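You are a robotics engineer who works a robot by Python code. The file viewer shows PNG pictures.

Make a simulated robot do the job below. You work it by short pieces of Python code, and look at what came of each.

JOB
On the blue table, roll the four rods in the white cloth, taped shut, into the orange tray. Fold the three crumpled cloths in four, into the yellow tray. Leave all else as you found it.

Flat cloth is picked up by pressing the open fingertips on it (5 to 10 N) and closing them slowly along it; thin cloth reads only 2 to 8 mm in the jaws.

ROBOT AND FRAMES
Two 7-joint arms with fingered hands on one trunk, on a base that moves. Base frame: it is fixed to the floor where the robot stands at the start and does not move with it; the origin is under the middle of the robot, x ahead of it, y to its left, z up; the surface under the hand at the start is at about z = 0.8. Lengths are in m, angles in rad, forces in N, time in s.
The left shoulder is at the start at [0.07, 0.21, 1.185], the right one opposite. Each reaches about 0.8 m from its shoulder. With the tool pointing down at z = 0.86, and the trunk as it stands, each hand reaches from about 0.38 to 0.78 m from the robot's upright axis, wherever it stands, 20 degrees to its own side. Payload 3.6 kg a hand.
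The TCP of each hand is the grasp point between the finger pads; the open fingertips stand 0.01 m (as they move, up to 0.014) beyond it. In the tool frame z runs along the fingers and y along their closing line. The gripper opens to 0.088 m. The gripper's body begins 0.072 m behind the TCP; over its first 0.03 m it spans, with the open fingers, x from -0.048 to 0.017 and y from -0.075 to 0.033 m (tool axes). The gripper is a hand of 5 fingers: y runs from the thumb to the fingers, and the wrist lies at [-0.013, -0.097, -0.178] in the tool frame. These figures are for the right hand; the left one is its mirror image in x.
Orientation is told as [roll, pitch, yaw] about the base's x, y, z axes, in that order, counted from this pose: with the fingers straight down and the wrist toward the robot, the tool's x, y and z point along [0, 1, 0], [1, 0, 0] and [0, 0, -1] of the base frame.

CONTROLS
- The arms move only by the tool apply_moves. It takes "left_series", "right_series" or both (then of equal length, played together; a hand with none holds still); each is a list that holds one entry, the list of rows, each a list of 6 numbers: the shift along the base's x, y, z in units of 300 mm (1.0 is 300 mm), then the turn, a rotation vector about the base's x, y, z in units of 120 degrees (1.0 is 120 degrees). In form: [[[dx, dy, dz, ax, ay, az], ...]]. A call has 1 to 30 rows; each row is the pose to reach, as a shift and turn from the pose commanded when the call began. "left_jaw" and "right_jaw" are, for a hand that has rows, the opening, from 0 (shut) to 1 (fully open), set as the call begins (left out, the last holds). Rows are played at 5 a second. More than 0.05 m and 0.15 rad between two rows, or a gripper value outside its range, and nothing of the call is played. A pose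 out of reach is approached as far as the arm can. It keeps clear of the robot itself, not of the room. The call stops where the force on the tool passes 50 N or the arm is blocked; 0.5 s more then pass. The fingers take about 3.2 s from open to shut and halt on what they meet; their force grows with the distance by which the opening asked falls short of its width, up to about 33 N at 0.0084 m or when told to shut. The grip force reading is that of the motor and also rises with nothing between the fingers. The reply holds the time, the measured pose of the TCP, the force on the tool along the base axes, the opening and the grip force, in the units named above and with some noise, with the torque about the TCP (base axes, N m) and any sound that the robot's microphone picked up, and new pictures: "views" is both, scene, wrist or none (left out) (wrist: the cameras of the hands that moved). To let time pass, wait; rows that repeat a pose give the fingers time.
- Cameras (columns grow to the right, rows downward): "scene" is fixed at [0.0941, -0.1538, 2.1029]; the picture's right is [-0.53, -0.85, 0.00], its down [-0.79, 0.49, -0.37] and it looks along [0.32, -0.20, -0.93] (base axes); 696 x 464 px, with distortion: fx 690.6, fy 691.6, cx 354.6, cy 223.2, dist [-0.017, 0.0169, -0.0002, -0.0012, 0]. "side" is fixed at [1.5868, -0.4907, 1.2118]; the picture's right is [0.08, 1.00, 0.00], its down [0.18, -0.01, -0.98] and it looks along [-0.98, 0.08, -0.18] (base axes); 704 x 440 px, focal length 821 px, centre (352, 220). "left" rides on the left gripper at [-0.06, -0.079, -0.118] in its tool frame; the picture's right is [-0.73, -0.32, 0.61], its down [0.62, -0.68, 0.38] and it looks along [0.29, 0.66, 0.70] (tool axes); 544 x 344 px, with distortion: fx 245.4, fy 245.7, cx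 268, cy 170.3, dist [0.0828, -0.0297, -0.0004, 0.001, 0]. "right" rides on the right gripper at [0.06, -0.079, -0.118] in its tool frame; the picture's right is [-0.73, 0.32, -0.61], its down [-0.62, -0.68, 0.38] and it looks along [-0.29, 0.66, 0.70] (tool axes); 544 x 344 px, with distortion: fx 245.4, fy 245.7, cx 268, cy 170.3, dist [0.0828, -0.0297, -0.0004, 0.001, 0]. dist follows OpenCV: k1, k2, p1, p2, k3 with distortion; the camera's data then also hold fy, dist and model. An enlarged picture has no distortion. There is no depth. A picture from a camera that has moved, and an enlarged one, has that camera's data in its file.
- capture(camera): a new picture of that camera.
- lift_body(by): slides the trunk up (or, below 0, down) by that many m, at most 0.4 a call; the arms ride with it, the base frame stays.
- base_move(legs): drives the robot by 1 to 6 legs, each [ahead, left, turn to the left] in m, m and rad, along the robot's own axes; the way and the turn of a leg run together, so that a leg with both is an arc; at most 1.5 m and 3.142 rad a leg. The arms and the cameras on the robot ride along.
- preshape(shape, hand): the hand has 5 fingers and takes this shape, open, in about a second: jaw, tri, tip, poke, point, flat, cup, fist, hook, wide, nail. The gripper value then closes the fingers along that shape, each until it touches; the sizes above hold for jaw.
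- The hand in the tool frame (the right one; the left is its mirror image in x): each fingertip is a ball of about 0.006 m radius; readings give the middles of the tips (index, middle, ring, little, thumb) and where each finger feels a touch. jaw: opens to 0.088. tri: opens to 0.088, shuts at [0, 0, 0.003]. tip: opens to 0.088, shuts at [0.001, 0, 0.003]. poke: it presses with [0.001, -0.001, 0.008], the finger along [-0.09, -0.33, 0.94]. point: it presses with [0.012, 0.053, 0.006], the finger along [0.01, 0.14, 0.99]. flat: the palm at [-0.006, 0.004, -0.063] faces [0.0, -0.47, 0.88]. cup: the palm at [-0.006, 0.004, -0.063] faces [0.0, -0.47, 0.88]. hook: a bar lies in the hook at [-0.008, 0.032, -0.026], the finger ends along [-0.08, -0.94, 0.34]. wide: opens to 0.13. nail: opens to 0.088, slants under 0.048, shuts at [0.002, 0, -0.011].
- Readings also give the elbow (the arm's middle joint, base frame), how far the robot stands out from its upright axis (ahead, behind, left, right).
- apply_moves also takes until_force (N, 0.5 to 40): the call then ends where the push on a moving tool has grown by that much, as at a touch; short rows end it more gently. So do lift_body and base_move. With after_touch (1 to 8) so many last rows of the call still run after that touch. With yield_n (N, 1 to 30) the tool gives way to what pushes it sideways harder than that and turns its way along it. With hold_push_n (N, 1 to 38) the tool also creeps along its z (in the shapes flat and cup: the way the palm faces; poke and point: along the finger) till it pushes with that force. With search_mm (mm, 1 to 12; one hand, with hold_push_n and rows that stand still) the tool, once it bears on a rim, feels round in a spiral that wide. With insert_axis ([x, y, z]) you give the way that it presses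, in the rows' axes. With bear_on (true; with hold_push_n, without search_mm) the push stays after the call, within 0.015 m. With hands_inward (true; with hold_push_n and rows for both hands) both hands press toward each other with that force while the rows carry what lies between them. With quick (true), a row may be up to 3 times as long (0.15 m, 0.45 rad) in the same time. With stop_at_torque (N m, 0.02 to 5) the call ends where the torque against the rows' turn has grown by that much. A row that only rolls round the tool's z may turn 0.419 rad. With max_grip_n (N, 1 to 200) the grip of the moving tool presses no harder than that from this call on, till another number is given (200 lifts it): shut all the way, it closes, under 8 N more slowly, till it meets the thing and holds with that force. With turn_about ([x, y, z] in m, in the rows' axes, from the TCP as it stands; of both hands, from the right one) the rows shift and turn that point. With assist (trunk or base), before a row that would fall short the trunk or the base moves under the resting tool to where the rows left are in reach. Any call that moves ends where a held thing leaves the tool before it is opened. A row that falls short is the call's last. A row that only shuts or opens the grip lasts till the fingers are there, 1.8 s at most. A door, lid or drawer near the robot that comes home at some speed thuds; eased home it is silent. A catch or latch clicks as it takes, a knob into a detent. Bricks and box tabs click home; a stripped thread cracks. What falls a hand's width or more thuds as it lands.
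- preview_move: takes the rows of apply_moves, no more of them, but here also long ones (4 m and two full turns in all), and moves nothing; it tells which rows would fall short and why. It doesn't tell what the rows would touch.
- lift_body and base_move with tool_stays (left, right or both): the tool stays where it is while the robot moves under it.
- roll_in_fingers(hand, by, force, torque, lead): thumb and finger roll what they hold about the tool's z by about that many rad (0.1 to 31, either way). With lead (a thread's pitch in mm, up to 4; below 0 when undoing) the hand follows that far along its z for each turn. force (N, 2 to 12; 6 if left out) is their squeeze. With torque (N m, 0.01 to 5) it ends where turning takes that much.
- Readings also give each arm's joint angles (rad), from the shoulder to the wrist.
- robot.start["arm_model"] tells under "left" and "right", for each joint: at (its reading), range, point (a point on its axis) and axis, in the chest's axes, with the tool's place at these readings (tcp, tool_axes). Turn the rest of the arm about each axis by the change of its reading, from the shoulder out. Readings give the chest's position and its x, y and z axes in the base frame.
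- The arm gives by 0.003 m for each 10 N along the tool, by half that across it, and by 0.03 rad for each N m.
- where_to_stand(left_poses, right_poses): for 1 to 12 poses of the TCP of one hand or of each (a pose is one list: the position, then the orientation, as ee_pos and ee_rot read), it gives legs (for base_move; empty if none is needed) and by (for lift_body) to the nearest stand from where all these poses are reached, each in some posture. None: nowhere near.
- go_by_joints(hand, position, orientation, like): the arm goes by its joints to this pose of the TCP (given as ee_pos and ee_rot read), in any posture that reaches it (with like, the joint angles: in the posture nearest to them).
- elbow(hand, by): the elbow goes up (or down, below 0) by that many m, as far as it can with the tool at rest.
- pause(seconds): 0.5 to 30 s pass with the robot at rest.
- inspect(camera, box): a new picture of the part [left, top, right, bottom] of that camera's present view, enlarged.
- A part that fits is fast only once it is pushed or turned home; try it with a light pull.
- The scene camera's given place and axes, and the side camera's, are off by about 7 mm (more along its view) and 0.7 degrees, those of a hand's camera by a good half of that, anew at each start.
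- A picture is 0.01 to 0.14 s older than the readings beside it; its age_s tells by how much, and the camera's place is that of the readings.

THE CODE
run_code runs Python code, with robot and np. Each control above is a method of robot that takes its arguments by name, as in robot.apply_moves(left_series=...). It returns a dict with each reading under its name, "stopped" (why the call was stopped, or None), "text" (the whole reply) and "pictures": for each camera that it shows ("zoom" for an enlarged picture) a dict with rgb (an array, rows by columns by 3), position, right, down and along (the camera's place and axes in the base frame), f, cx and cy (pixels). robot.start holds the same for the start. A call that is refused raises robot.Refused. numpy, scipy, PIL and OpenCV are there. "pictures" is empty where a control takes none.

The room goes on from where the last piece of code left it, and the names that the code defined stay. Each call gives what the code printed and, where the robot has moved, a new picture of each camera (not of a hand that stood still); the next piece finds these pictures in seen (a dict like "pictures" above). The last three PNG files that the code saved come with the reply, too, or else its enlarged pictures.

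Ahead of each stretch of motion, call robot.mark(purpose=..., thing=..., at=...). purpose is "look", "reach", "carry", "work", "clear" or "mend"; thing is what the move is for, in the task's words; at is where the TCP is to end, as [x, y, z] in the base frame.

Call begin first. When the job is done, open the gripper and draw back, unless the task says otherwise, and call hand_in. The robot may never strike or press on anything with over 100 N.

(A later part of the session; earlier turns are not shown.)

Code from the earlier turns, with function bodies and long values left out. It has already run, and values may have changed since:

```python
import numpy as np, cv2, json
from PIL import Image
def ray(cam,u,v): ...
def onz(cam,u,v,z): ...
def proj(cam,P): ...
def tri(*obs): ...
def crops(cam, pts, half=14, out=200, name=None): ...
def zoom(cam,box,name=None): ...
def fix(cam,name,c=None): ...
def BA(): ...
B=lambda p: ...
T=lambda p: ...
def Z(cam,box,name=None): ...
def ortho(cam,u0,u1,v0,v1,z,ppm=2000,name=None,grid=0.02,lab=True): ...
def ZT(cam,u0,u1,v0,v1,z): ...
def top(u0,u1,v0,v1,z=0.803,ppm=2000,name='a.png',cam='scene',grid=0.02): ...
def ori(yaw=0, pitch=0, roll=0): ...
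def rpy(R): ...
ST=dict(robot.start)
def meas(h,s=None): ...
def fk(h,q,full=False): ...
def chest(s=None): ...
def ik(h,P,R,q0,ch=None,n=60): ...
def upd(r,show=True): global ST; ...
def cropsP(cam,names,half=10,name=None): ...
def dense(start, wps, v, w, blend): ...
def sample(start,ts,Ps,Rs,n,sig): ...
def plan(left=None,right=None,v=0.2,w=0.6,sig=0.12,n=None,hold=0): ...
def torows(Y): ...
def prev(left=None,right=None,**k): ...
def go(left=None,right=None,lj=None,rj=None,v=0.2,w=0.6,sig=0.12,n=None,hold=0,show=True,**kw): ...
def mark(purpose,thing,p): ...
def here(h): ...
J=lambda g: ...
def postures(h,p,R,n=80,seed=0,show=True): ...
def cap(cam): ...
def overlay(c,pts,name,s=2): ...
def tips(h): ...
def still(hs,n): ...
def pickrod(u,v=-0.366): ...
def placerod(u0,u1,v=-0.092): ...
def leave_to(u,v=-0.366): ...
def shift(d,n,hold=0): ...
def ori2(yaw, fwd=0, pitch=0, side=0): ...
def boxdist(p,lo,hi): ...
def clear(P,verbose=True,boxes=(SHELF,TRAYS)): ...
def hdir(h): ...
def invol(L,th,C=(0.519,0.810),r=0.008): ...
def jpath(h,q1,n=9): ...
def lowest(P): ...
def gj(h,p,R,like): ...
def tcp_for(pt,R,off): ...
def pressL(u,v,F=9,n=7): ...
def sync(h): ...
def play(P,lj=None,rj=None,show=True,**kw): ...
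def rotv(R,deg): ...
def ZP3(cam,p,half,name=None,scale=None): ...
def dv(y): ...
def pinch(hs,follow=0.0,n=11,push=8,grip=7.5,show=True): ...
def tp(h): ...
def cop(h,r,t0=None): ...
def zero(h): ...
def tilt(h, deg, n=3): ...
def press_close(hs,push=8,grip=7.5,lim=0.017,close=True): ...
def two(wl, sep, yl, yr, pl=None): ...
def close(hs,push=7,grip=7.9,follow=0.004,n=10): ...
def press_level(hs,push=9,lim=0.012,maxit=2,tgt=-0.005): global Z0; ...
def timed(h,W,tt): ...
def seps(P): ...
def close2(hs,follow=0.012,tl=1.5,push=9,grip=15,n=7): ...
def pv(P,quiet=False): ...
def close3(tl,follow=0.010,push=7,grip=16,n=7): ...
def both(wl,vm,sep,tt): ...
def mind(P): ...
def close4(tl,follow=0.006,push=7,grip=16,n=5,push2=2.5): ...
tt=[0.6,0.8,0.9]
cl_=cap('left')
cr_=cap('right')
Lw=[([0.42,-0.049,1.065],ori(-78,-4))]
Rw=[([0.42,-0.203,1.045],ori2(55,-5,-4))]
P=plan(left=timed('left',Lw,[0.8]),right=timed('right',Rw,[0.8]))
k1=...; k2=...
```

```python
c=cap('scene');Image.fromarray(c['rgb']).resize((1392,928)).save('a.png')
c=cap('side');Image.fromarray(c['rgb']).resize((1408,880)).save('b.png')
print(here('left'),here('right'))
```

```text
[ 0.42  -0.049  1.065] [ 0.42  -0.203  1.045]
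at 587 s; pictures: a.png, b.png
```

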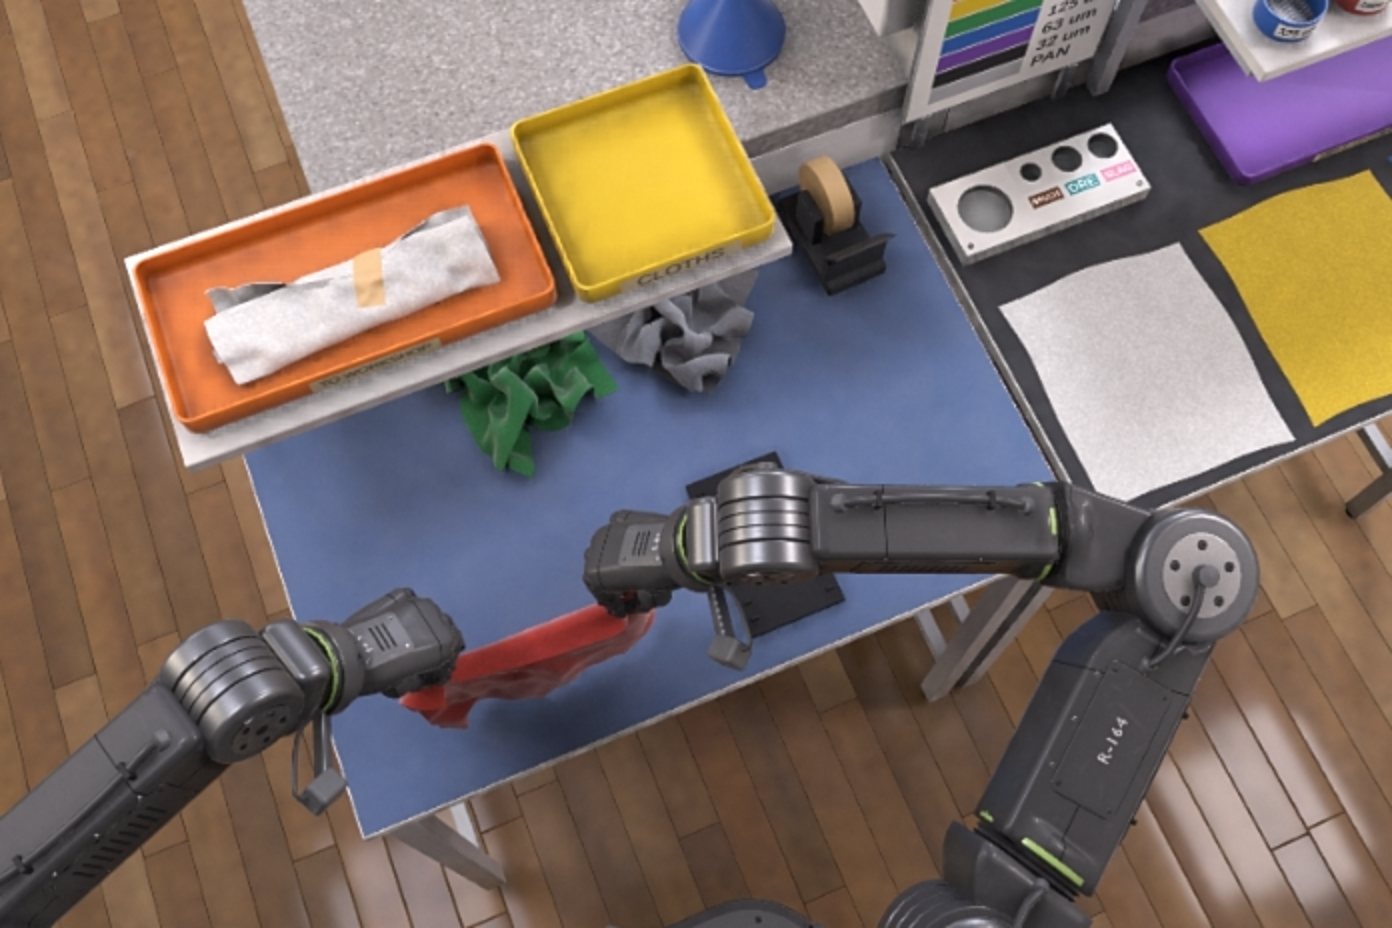

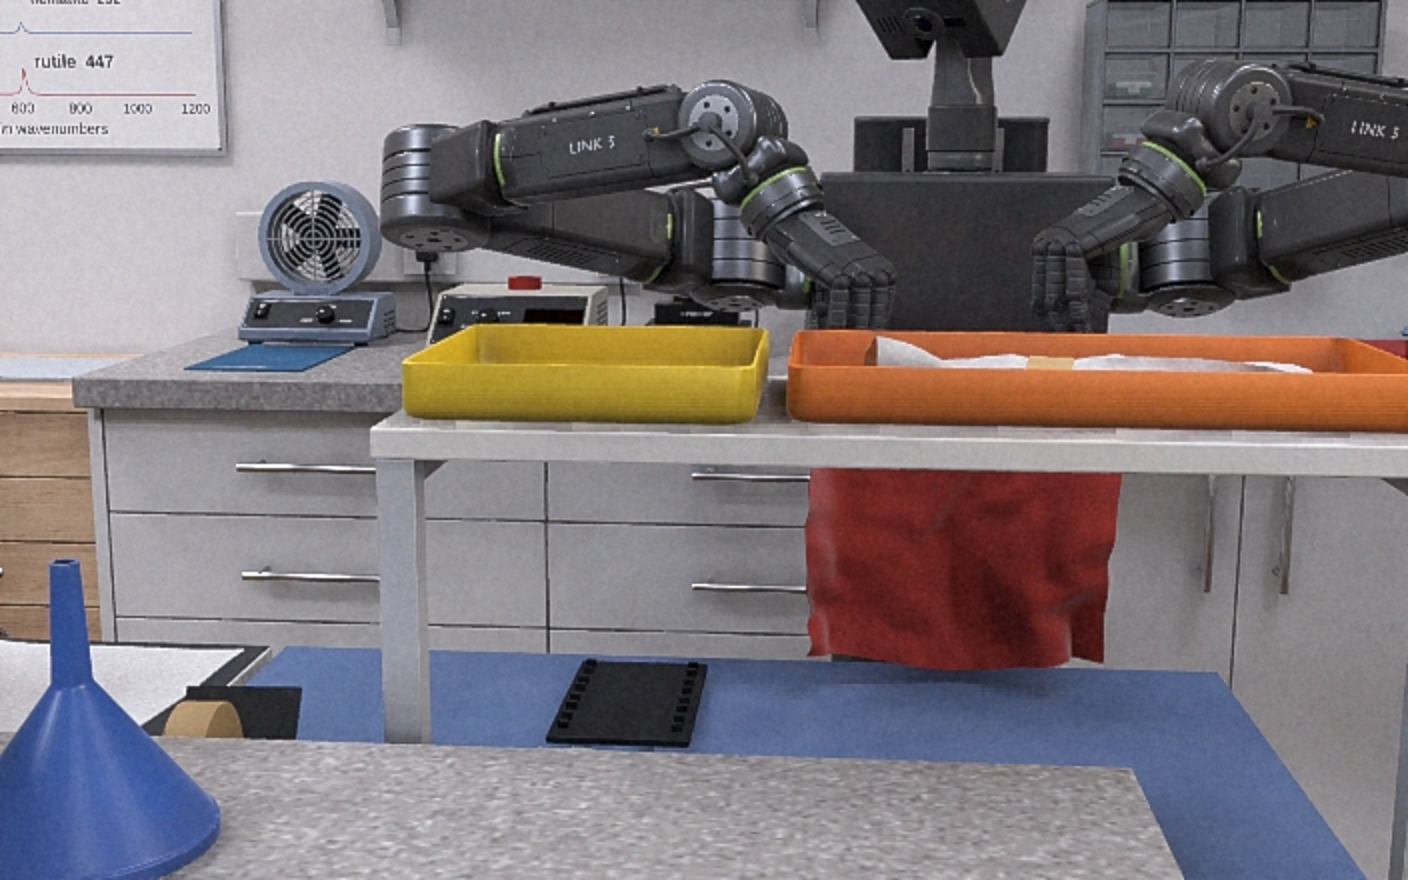

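```python
cl=cap('left');cr=cap('right')
im=np.vstack([cl['rgb'],cr['rgb']]);Image.fromarray(im).resize((1088,1376),Image.BICUBIC).save('a.png')
ZP3('side',[0.42,-0.125,0.90],0.12,'b.png');ZP3('scene',[0.42,-0.125,0.98],0.12,'c.png')
print(tp('left'),tp('right'))
```

```text
[[ 0.4153 -0.0482  1.0637]
 [ 0.426  -0.048   1.0616]
 [ 0.4418 -0.0426  1.0643]
 [ 0.4548 -0.0409  1.0756]
 [ 0.4169 -0.0427  1.0645]] [[ 0.4164 -0.1956  1.0408]
 [ 0.427  -0.2099  1.0409]
 [ 0.4376 -0.2181  1.042 ]
 [ 0.45   -0.2229  1.0509]
 [ 0.4168 -0.2038  1.0448]]
at 587 s; pictures: a.png, b.png, c.png
```

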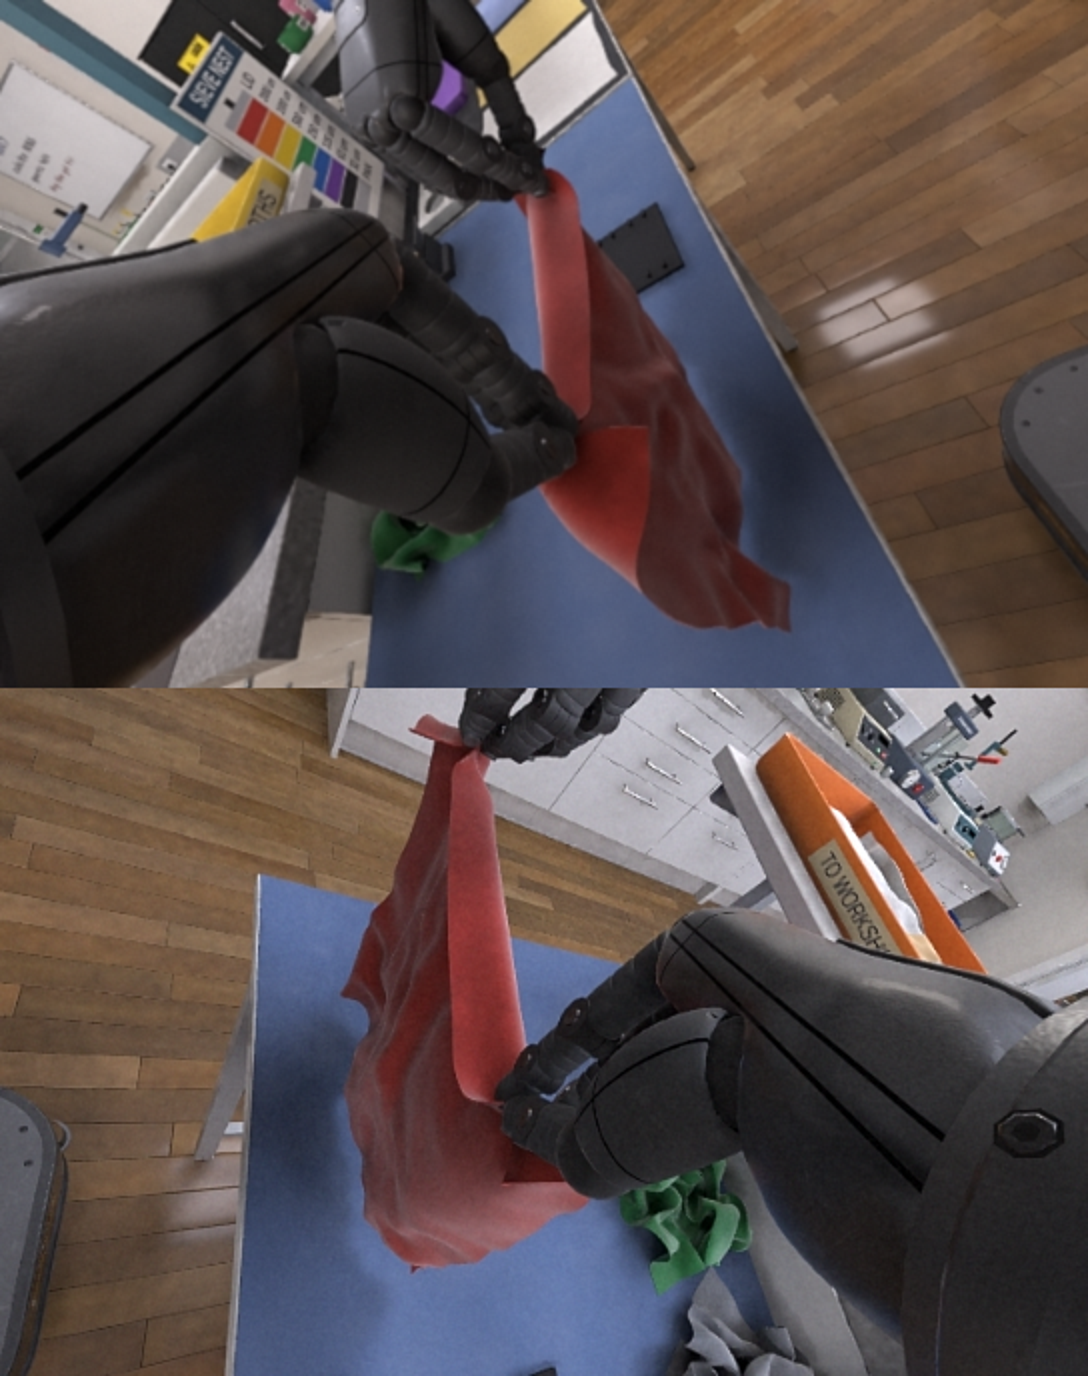

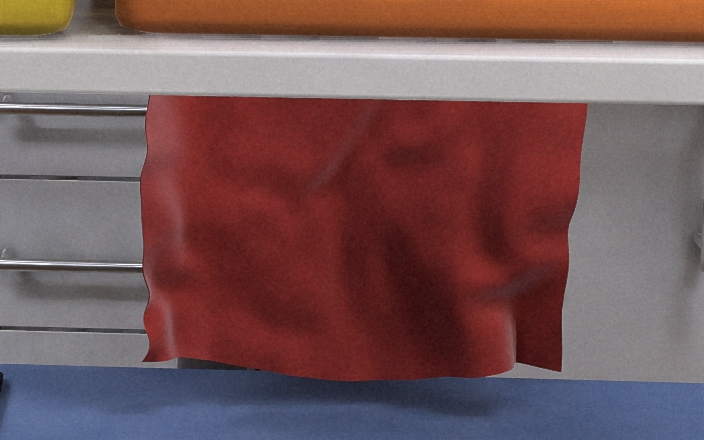

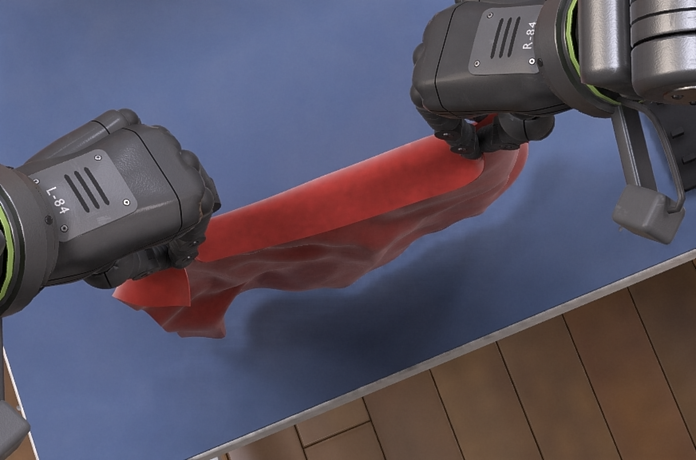

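```python
vl,vr=-0.049,-0.2025
Lw=[([0.415,vl,1.035],ori(-76,-4)),([0.44,vl,0.995],ori(-74,-4)),([0.52,vl,0.94],ori(-70,-4)),([0.63,vl,0.88],ori(-64,-4))]
Rw=[([0.415,vr,1.015],ori2(55,-5,-4)),([0.436,vr,0.976],ori2(56,-4,-4)),([0.508,vr,0.924],ori2(58,-2,-4)),([0.612,vr,0.871],ori2(60,0,-4))]
tt=[.5,.5,.9,1.2]
P=plan(left=timed('left',Lw,tt),right=timed('right',Rw,tt));seps(P)
if pv(P):
    mark('work','red cloth',[0.63,vl,0.88]);play(P)
    top(0.38,0.70,-0.32,0.08,name='a.png',ppm=2500);ZP3('side',[0.52,-0.125,0.84],0.1,'b.png')
```

```text
sep [0.155 0.155 0.155 0.155 0.155 0.155 0.155 0.155 0.155 0.155 0.155 0.155 0.155 0.155 0.155 0.155 0.155 0.155]
['every row is in reach'] 18
left shelf clearance (np.float64(0.013), 17, 0) ik err 0.0001 q [ 1.54  0.49 -1.7   1.24  1.93 -0.77 -0.54] elbow [0.3625 0.2293 1.0922]
right shelf clearance (np.float64(0.039), 17, 0) ik err 0.0001 q [ 1.48  0.67 -1.64  1.41  1.81 -0.77 -0.44] elbow [ 0.3364 -0.4771  1.0815]
hands apart 0.041 9
left table clearance (np.float64(0.078), 17, 5)
right table clearance (np.float64(0.069), 17, 5)
t=590.9 stop=None
  l [ 0.6304 -0.0488  0.8799] ypr [-64.1  -3.8   0.2] F [-1.1 -0.9 -0.3] gap 0.0000 grip 16.3
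  r [ 0.6122 -0.2021  0.8704] ypr [60.1 -3.8  0.2] F [-0.9  0.7  0. ] gap 0.0000 grip 16.2
at 591 s; pictures: scene, right, left, side, a.png, b.png
```

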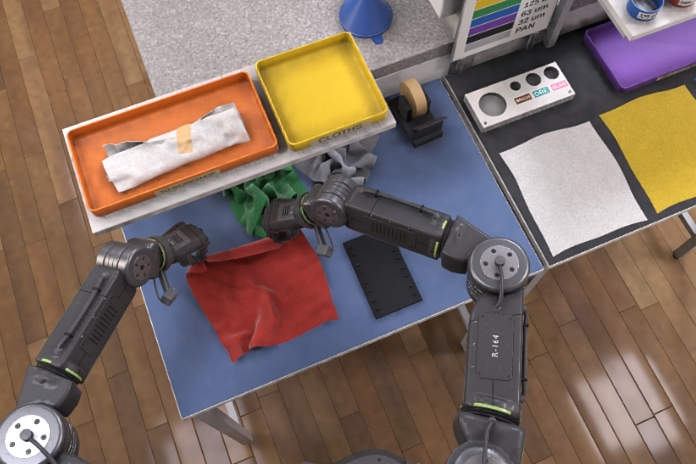

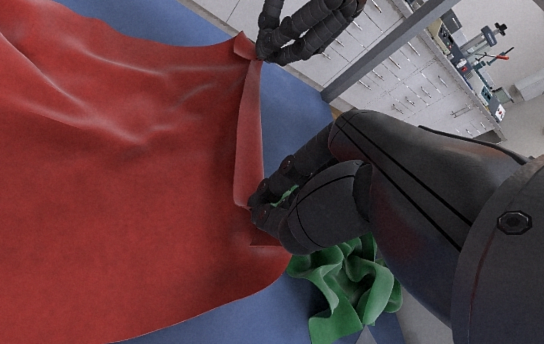

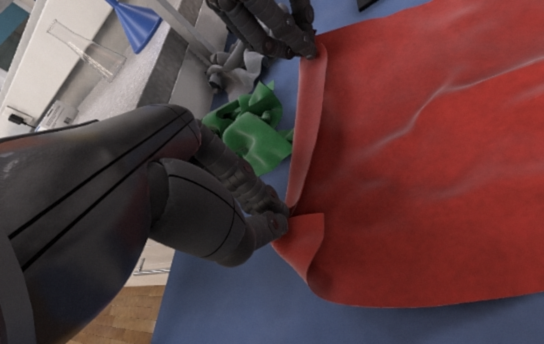

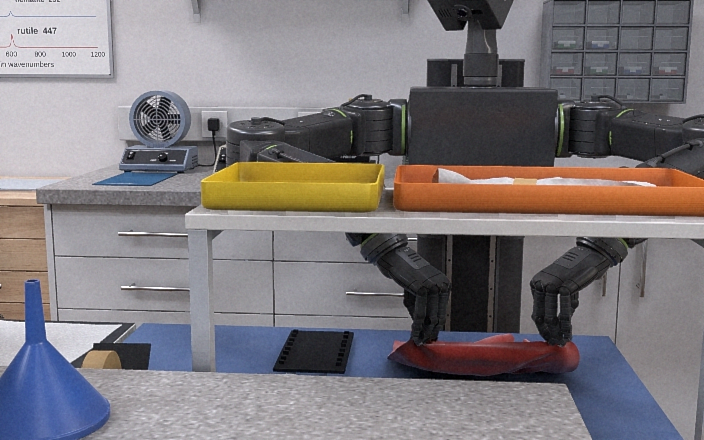

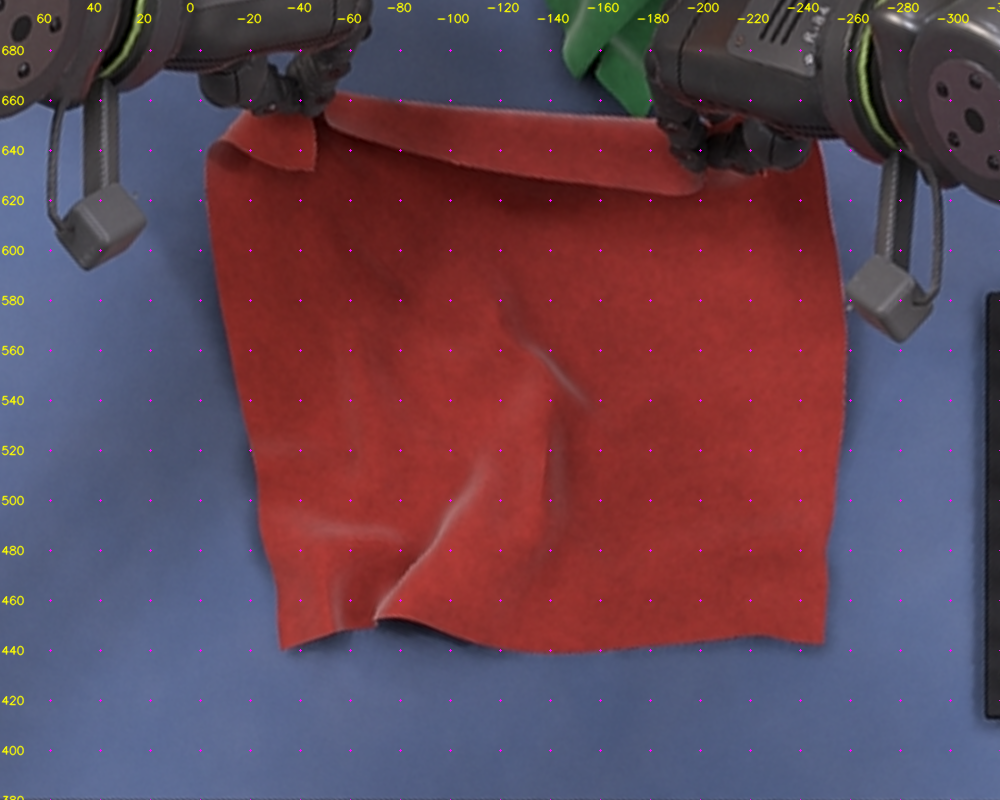

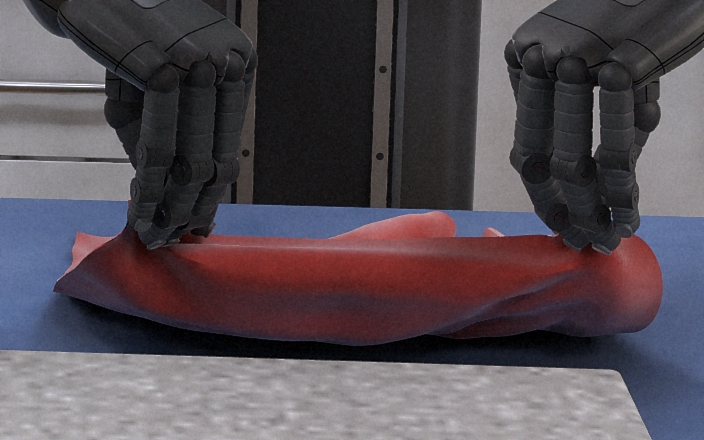

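```python
Lw=[([0.660,vl,0.885],ori2(-62,12,-4))];Rw=[([0.642,vr,0.877],ori2(60,10,-4))]
P=plan(left=timed('left',Lw,[0.6]),right=timed('right',Rw,[0.6]));seps(P)
if pv(P):
    mark('work','red cloth',[0.66,vl,0.885]);play(P)
    top(0.38,0.70,-0.32,0.08,name='a.png',ppm=2500);ZP3('side',[0.52,-0.125,0.84],0.1,'b.png')
```

```text
sep [0.155 0.155 0.155 0.155 0.155]
['every row is in reach'] 5
left shelf clearance (np.float64(0.014), 0, 0) ik err 0.0002 q [ 1.56  0.51 -1.76  1.29  1.78 -0.57 -0.47] elbow [0.3615 0.2344 1.0957]
right shelf clearance (np.float64(0.038), 2, 0) ik err 0.0001 q [ 1.48  0.67 -1.64  1.4   1.71 -0.63 -0.47] elbow [ 0.3375 -0.4768  1.0794]
hands apart 0.043 0
left table clearance (np.float64(0.079), 0, 5)
right table clearance (np.float64(0.07), 0, 5)
t=592.6 stop=None
  l [ 0.6602 -0.0491  0.8851] ypr [-63.5  -9.5  10.8] F [-0.5 -1.3 -1.2] gap 0.0000 grip 16.0
  r [ 0.6426 -0.2021  0.8769] ypr [61.2 -8.9 -8.8] F [-1.   0.9 -0.1] gap 0.0000 grip 16.2
at 593 s; pictures: scene, right, left, side, a.png, b.png
```

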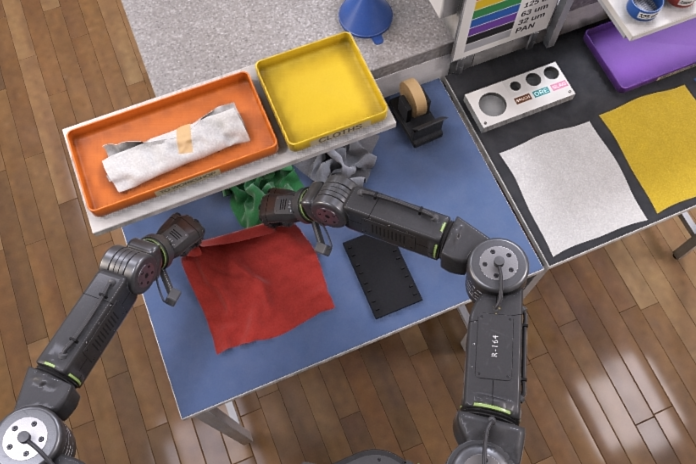

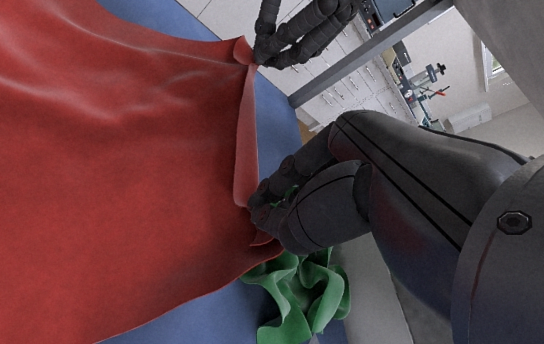

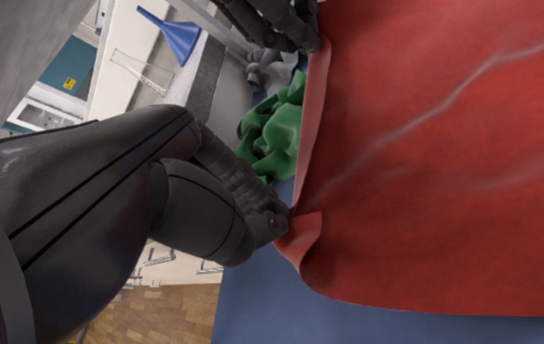

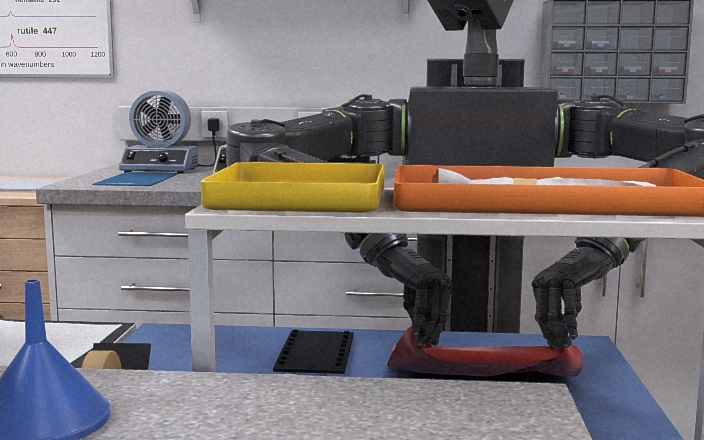

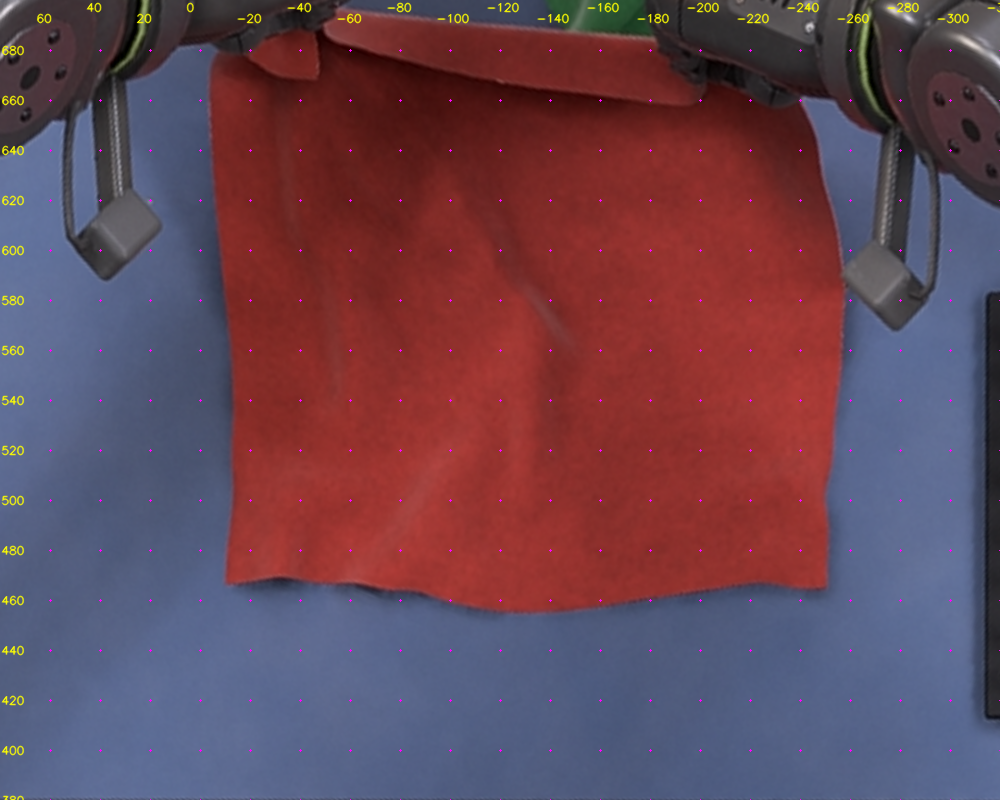

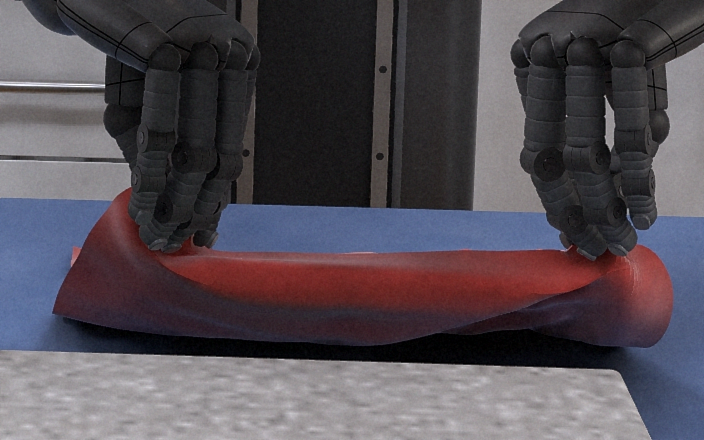

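```python
Lw=[([0.60,vl,0.897],ori2(-68,3,-3)),([0.535,vl,0.877],ori(-76,-2)),([0.495,vl,0.843],ori(-82,-1))]
Rw=[([0.596,vr,0.881],ori2(62,2,-3)),([0.546,vr,0.863],ori(66,-2)),([0.509,vr,0.838],ori(70,-1))]
tt=[0.6,0.6,0.6]
P=plan(left=timed('left',Lw,tt),right=timed('right',Rw,tt));seps(P)
if pv(P):
    mark('work','red cloth',[0.495,vl,0.843]);play(P)
    top(0.38,0.70,-0.32,0.08,name='a.png',ppm=2500);ZP3('side',[0.52,-0.125,0.84],0.1,'b.png')
    cl=cap('left');cr=cap('right')
    Image.fromarray(np.vstack([cl['rgb'],cr['rgb']])).resize((1088,1376),Image.BICUBIC).save('c.png')
```

```text
sep [0.155 0.154 0.154 0.154 0.154 0.154 0.154 0.154 0.154 0.154 0.154]
['every row is in reach'] 11
left shelf clearance (np.float64(0.024), 0, 0) ik err 0.0001 q [ 1.54  0.7  -1.79  1.76  1.83 -0.74 -0.54] elbow [0.3324 0.286  1.0882]
right shelf clearance (np.float64(0.04), 0, 0) ik err 0.0002 q [ 1.46  0.84 -1.72  1.8   1.67 -0.73 -0.36] elbow [ 0.3034 -0.5202  1.0769]
hands apart 0.03 10
left table clearance (np.float64(0.039), 10, 5)
right table clearance (np.float64(0.034), 10, 5)
t=595.2 stop=None
  l [ 0.495  -0.0488  0.8431] ypr [-81.8  -1.1   0.1] F [-0.4 -0.9 -0.4] gap 0.0000 grip 15.7
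  r [ 0.5093 -0.2022  0.8376] ypr [70.  -0.9 -0.1] F [0.1 0.4 0.2] gap 0.0000 grip 15.8
at 595 s; pictures: scene, right, left, side, a.png, b.png, c.png
```

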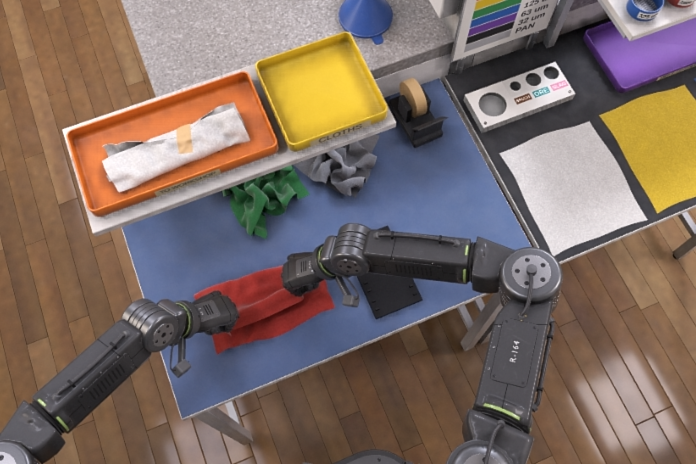

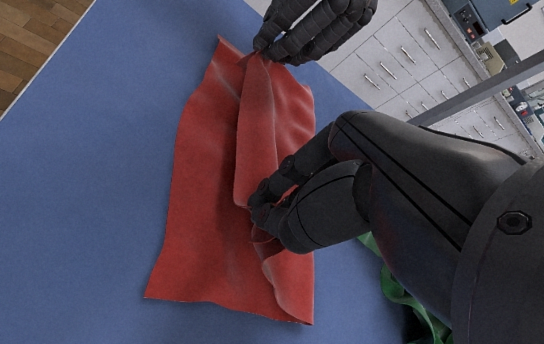

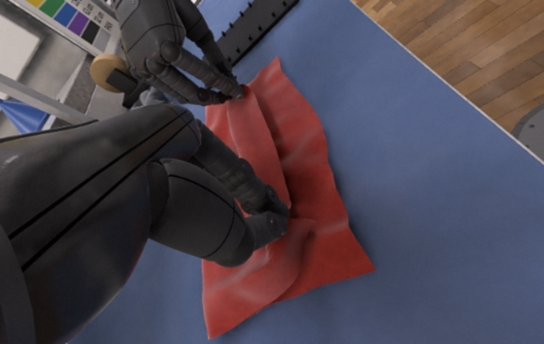

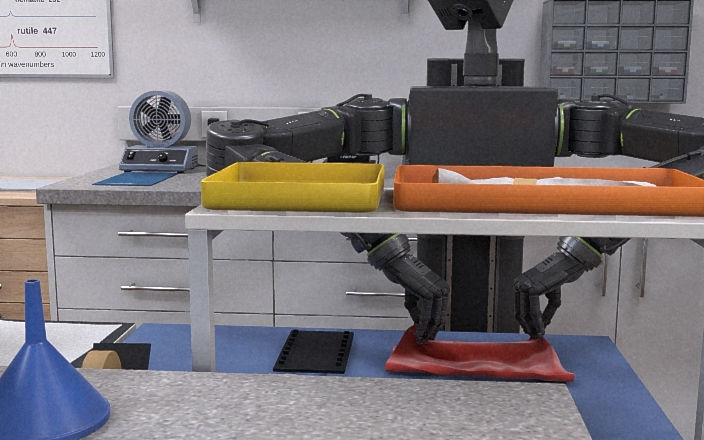

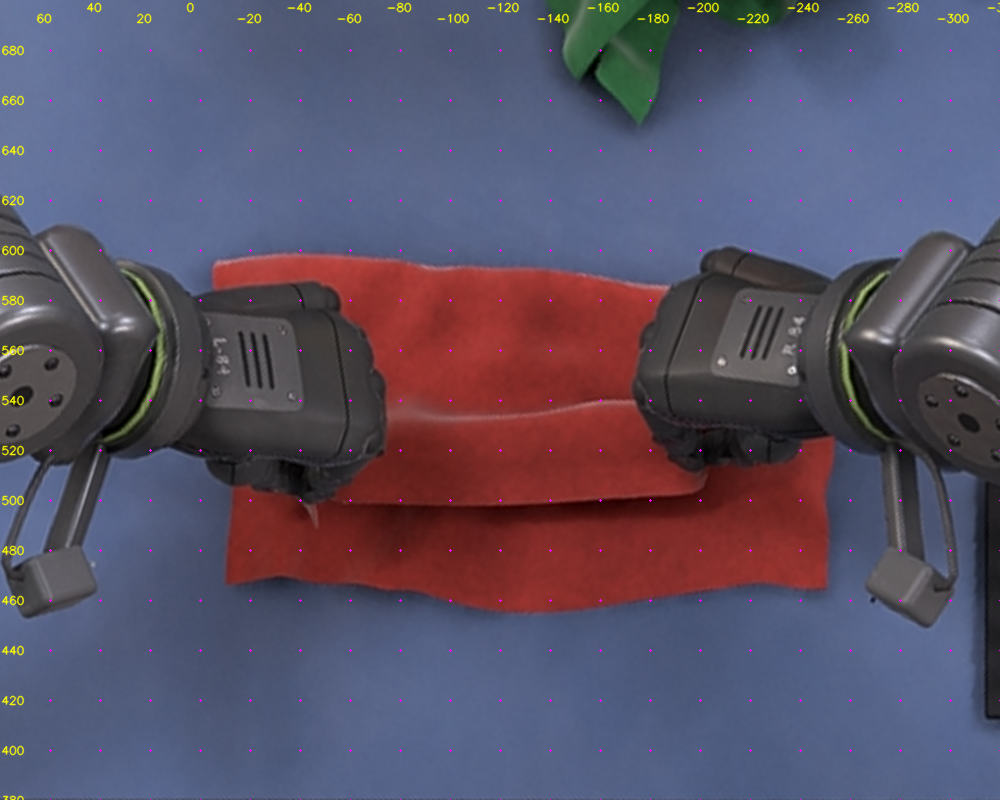

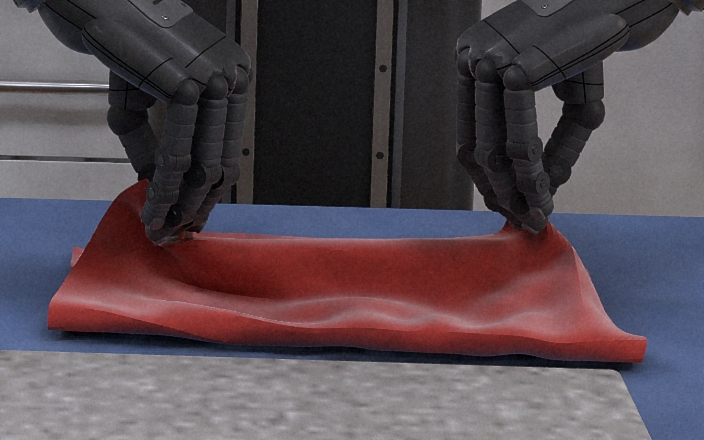

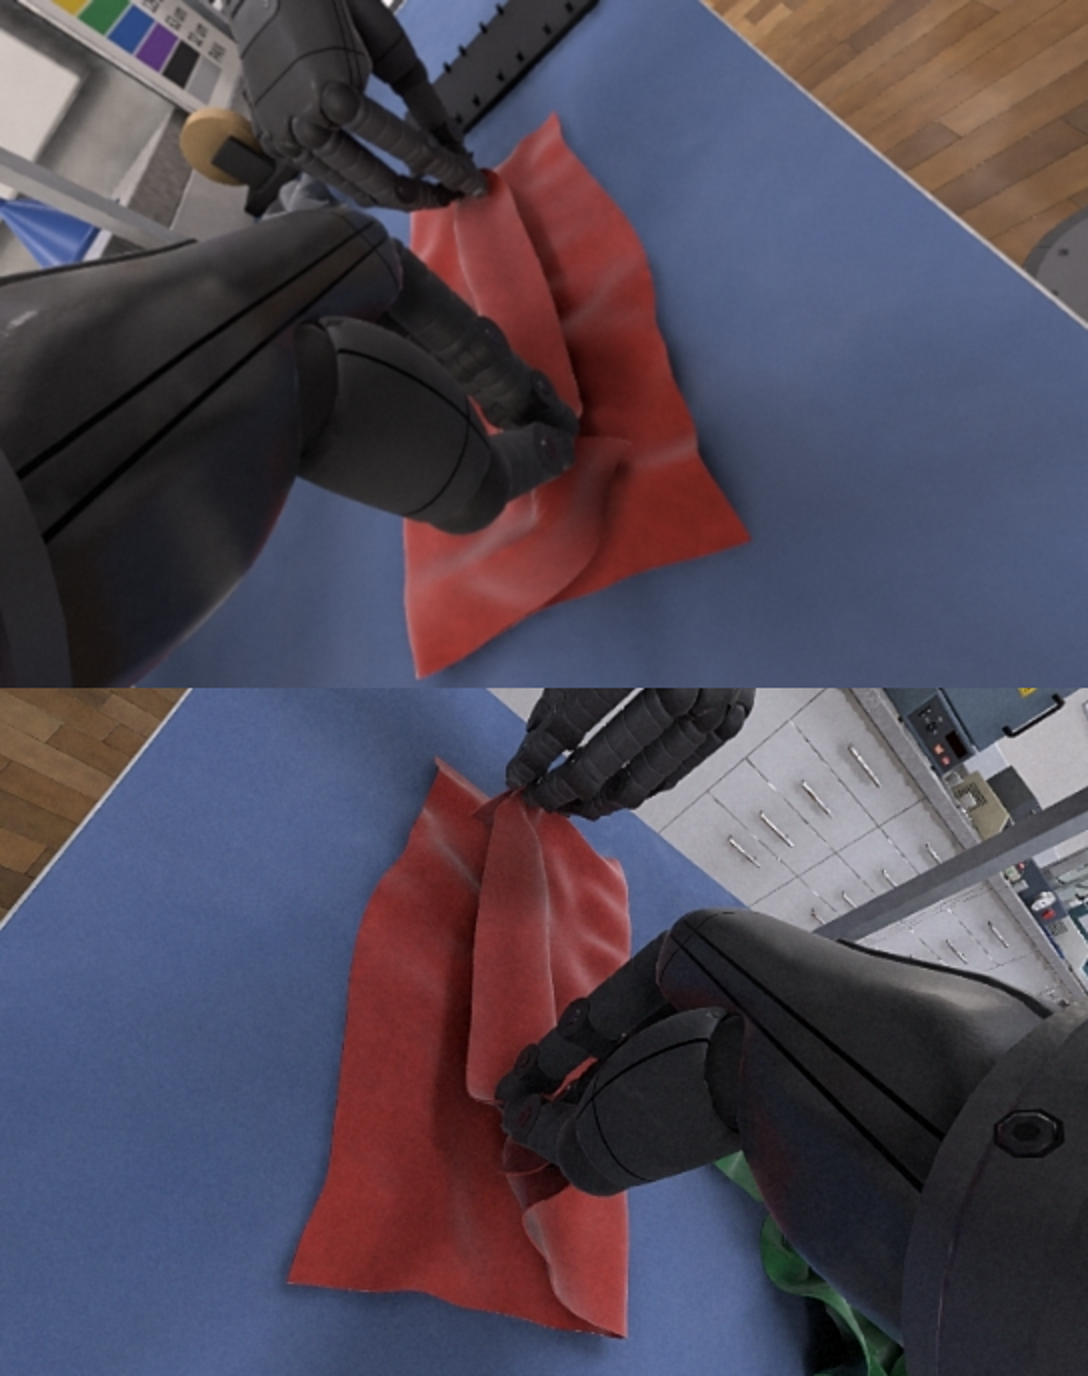

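```python
ZP3('right',[0.525,-0.225,0.83],0.04,'a.png');ZP3('side',[0.52,-0.225,0.83],0.04,'b.png');ZP3('left',[0.505,-0.03,0.825],0.04,'c.png')
print(tp('right'))
```

```text
[[ 0.5042 -0.1954  0.8342]
 [ 0.5178 -0.2078  0.8349]
 [ 0.5301 -0.2128  0.837 ]
 [ 0.5427 -0.2139  0.8468]
 [ 0.5071 -0.204   0.8376]]
at 595 s; pictures: a.png, b.png, c.png
```

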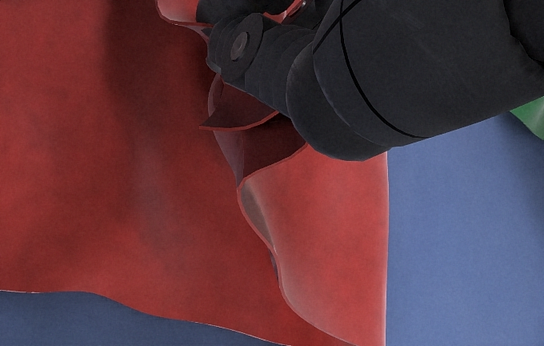

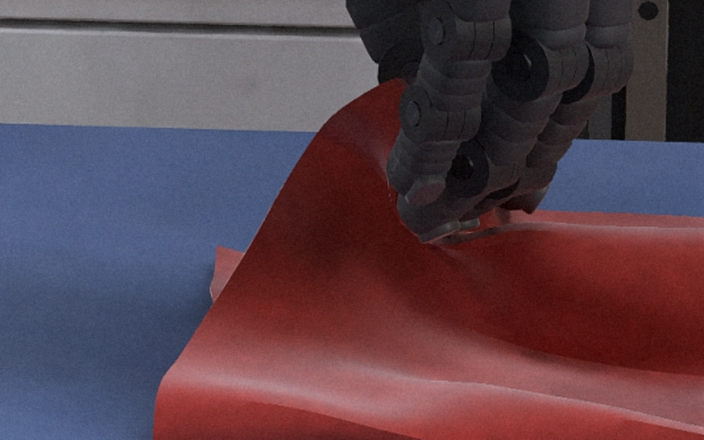

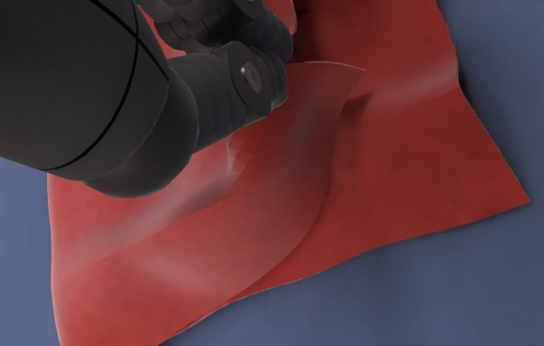

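```python
Lw=[([0.484,vl,0.826],ori(-85,-4)),([0.481,vl,0.8135],ori(-86,-8))]
Rw=[([0.496,vr,0.826],ori(75,-4)),([0.492,vr,0.8135],ori(78,-8))]
tt=[0.4,0.4]
P=plan(left=timed('left',Lw,tt),right=timed('right',Rw,tt));seps(P)
if pv(P):
    mark('work','red cloth',[0.481,vl,0.8135]);play(P)
    top(0.38,0.70,-0.32,0.08,name='a.png',ppm=2500);ZP3('side',[0.52,-0.125,0.84],0.1,'b.png')
    cl=cap('left');cr=cap('right')
    Image.fromarray(np.vstack([cl['rgb'],cr['rgb']])).resize((1088,1376),Image.BICUBIC).save('c.png')
```

```text
sep [0.154 0.154 0.154 0.154 0.154 0.154]
['every row is in reach'] 6
left shelf clearance (np.float64(0.117), 0, 0) ik err 0.0002 q [ 1.39  0.75 -1.74  1.75  1.93 -0.66 -0.79] elbow [0.3179 0.2987 1.056 ]
right shelf clearance (np.float64(0.125), 0, 0) ik err 0.0002 q [ 1.31  0.89 -1.64  1.78  1.85 -0.67 -0.73] elbow [ 0.2864 -0.5308  1.0494]
hands apart 0.029 2
left table clearance (np.float64(0.014), 5, 5)
right table clearance (np.float64(0.014), 5, 5)
t=597.0 stop=None
  l [ 0.4812 -0.0489  0.814 ] ypr [-86.1  -7.7  -0. ] F [-0.2 -0.8  1.3] gap 0.0000 grip 16.3
  r [ 0.4921 -0.2026  0.8136] ypr [78. -8. -0.] F [0.1 0.7 0.4] gap 0.0000 grip 15.7
at 597 s; pictures: scene, right, left, side, a.png, b.png, c.png
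```

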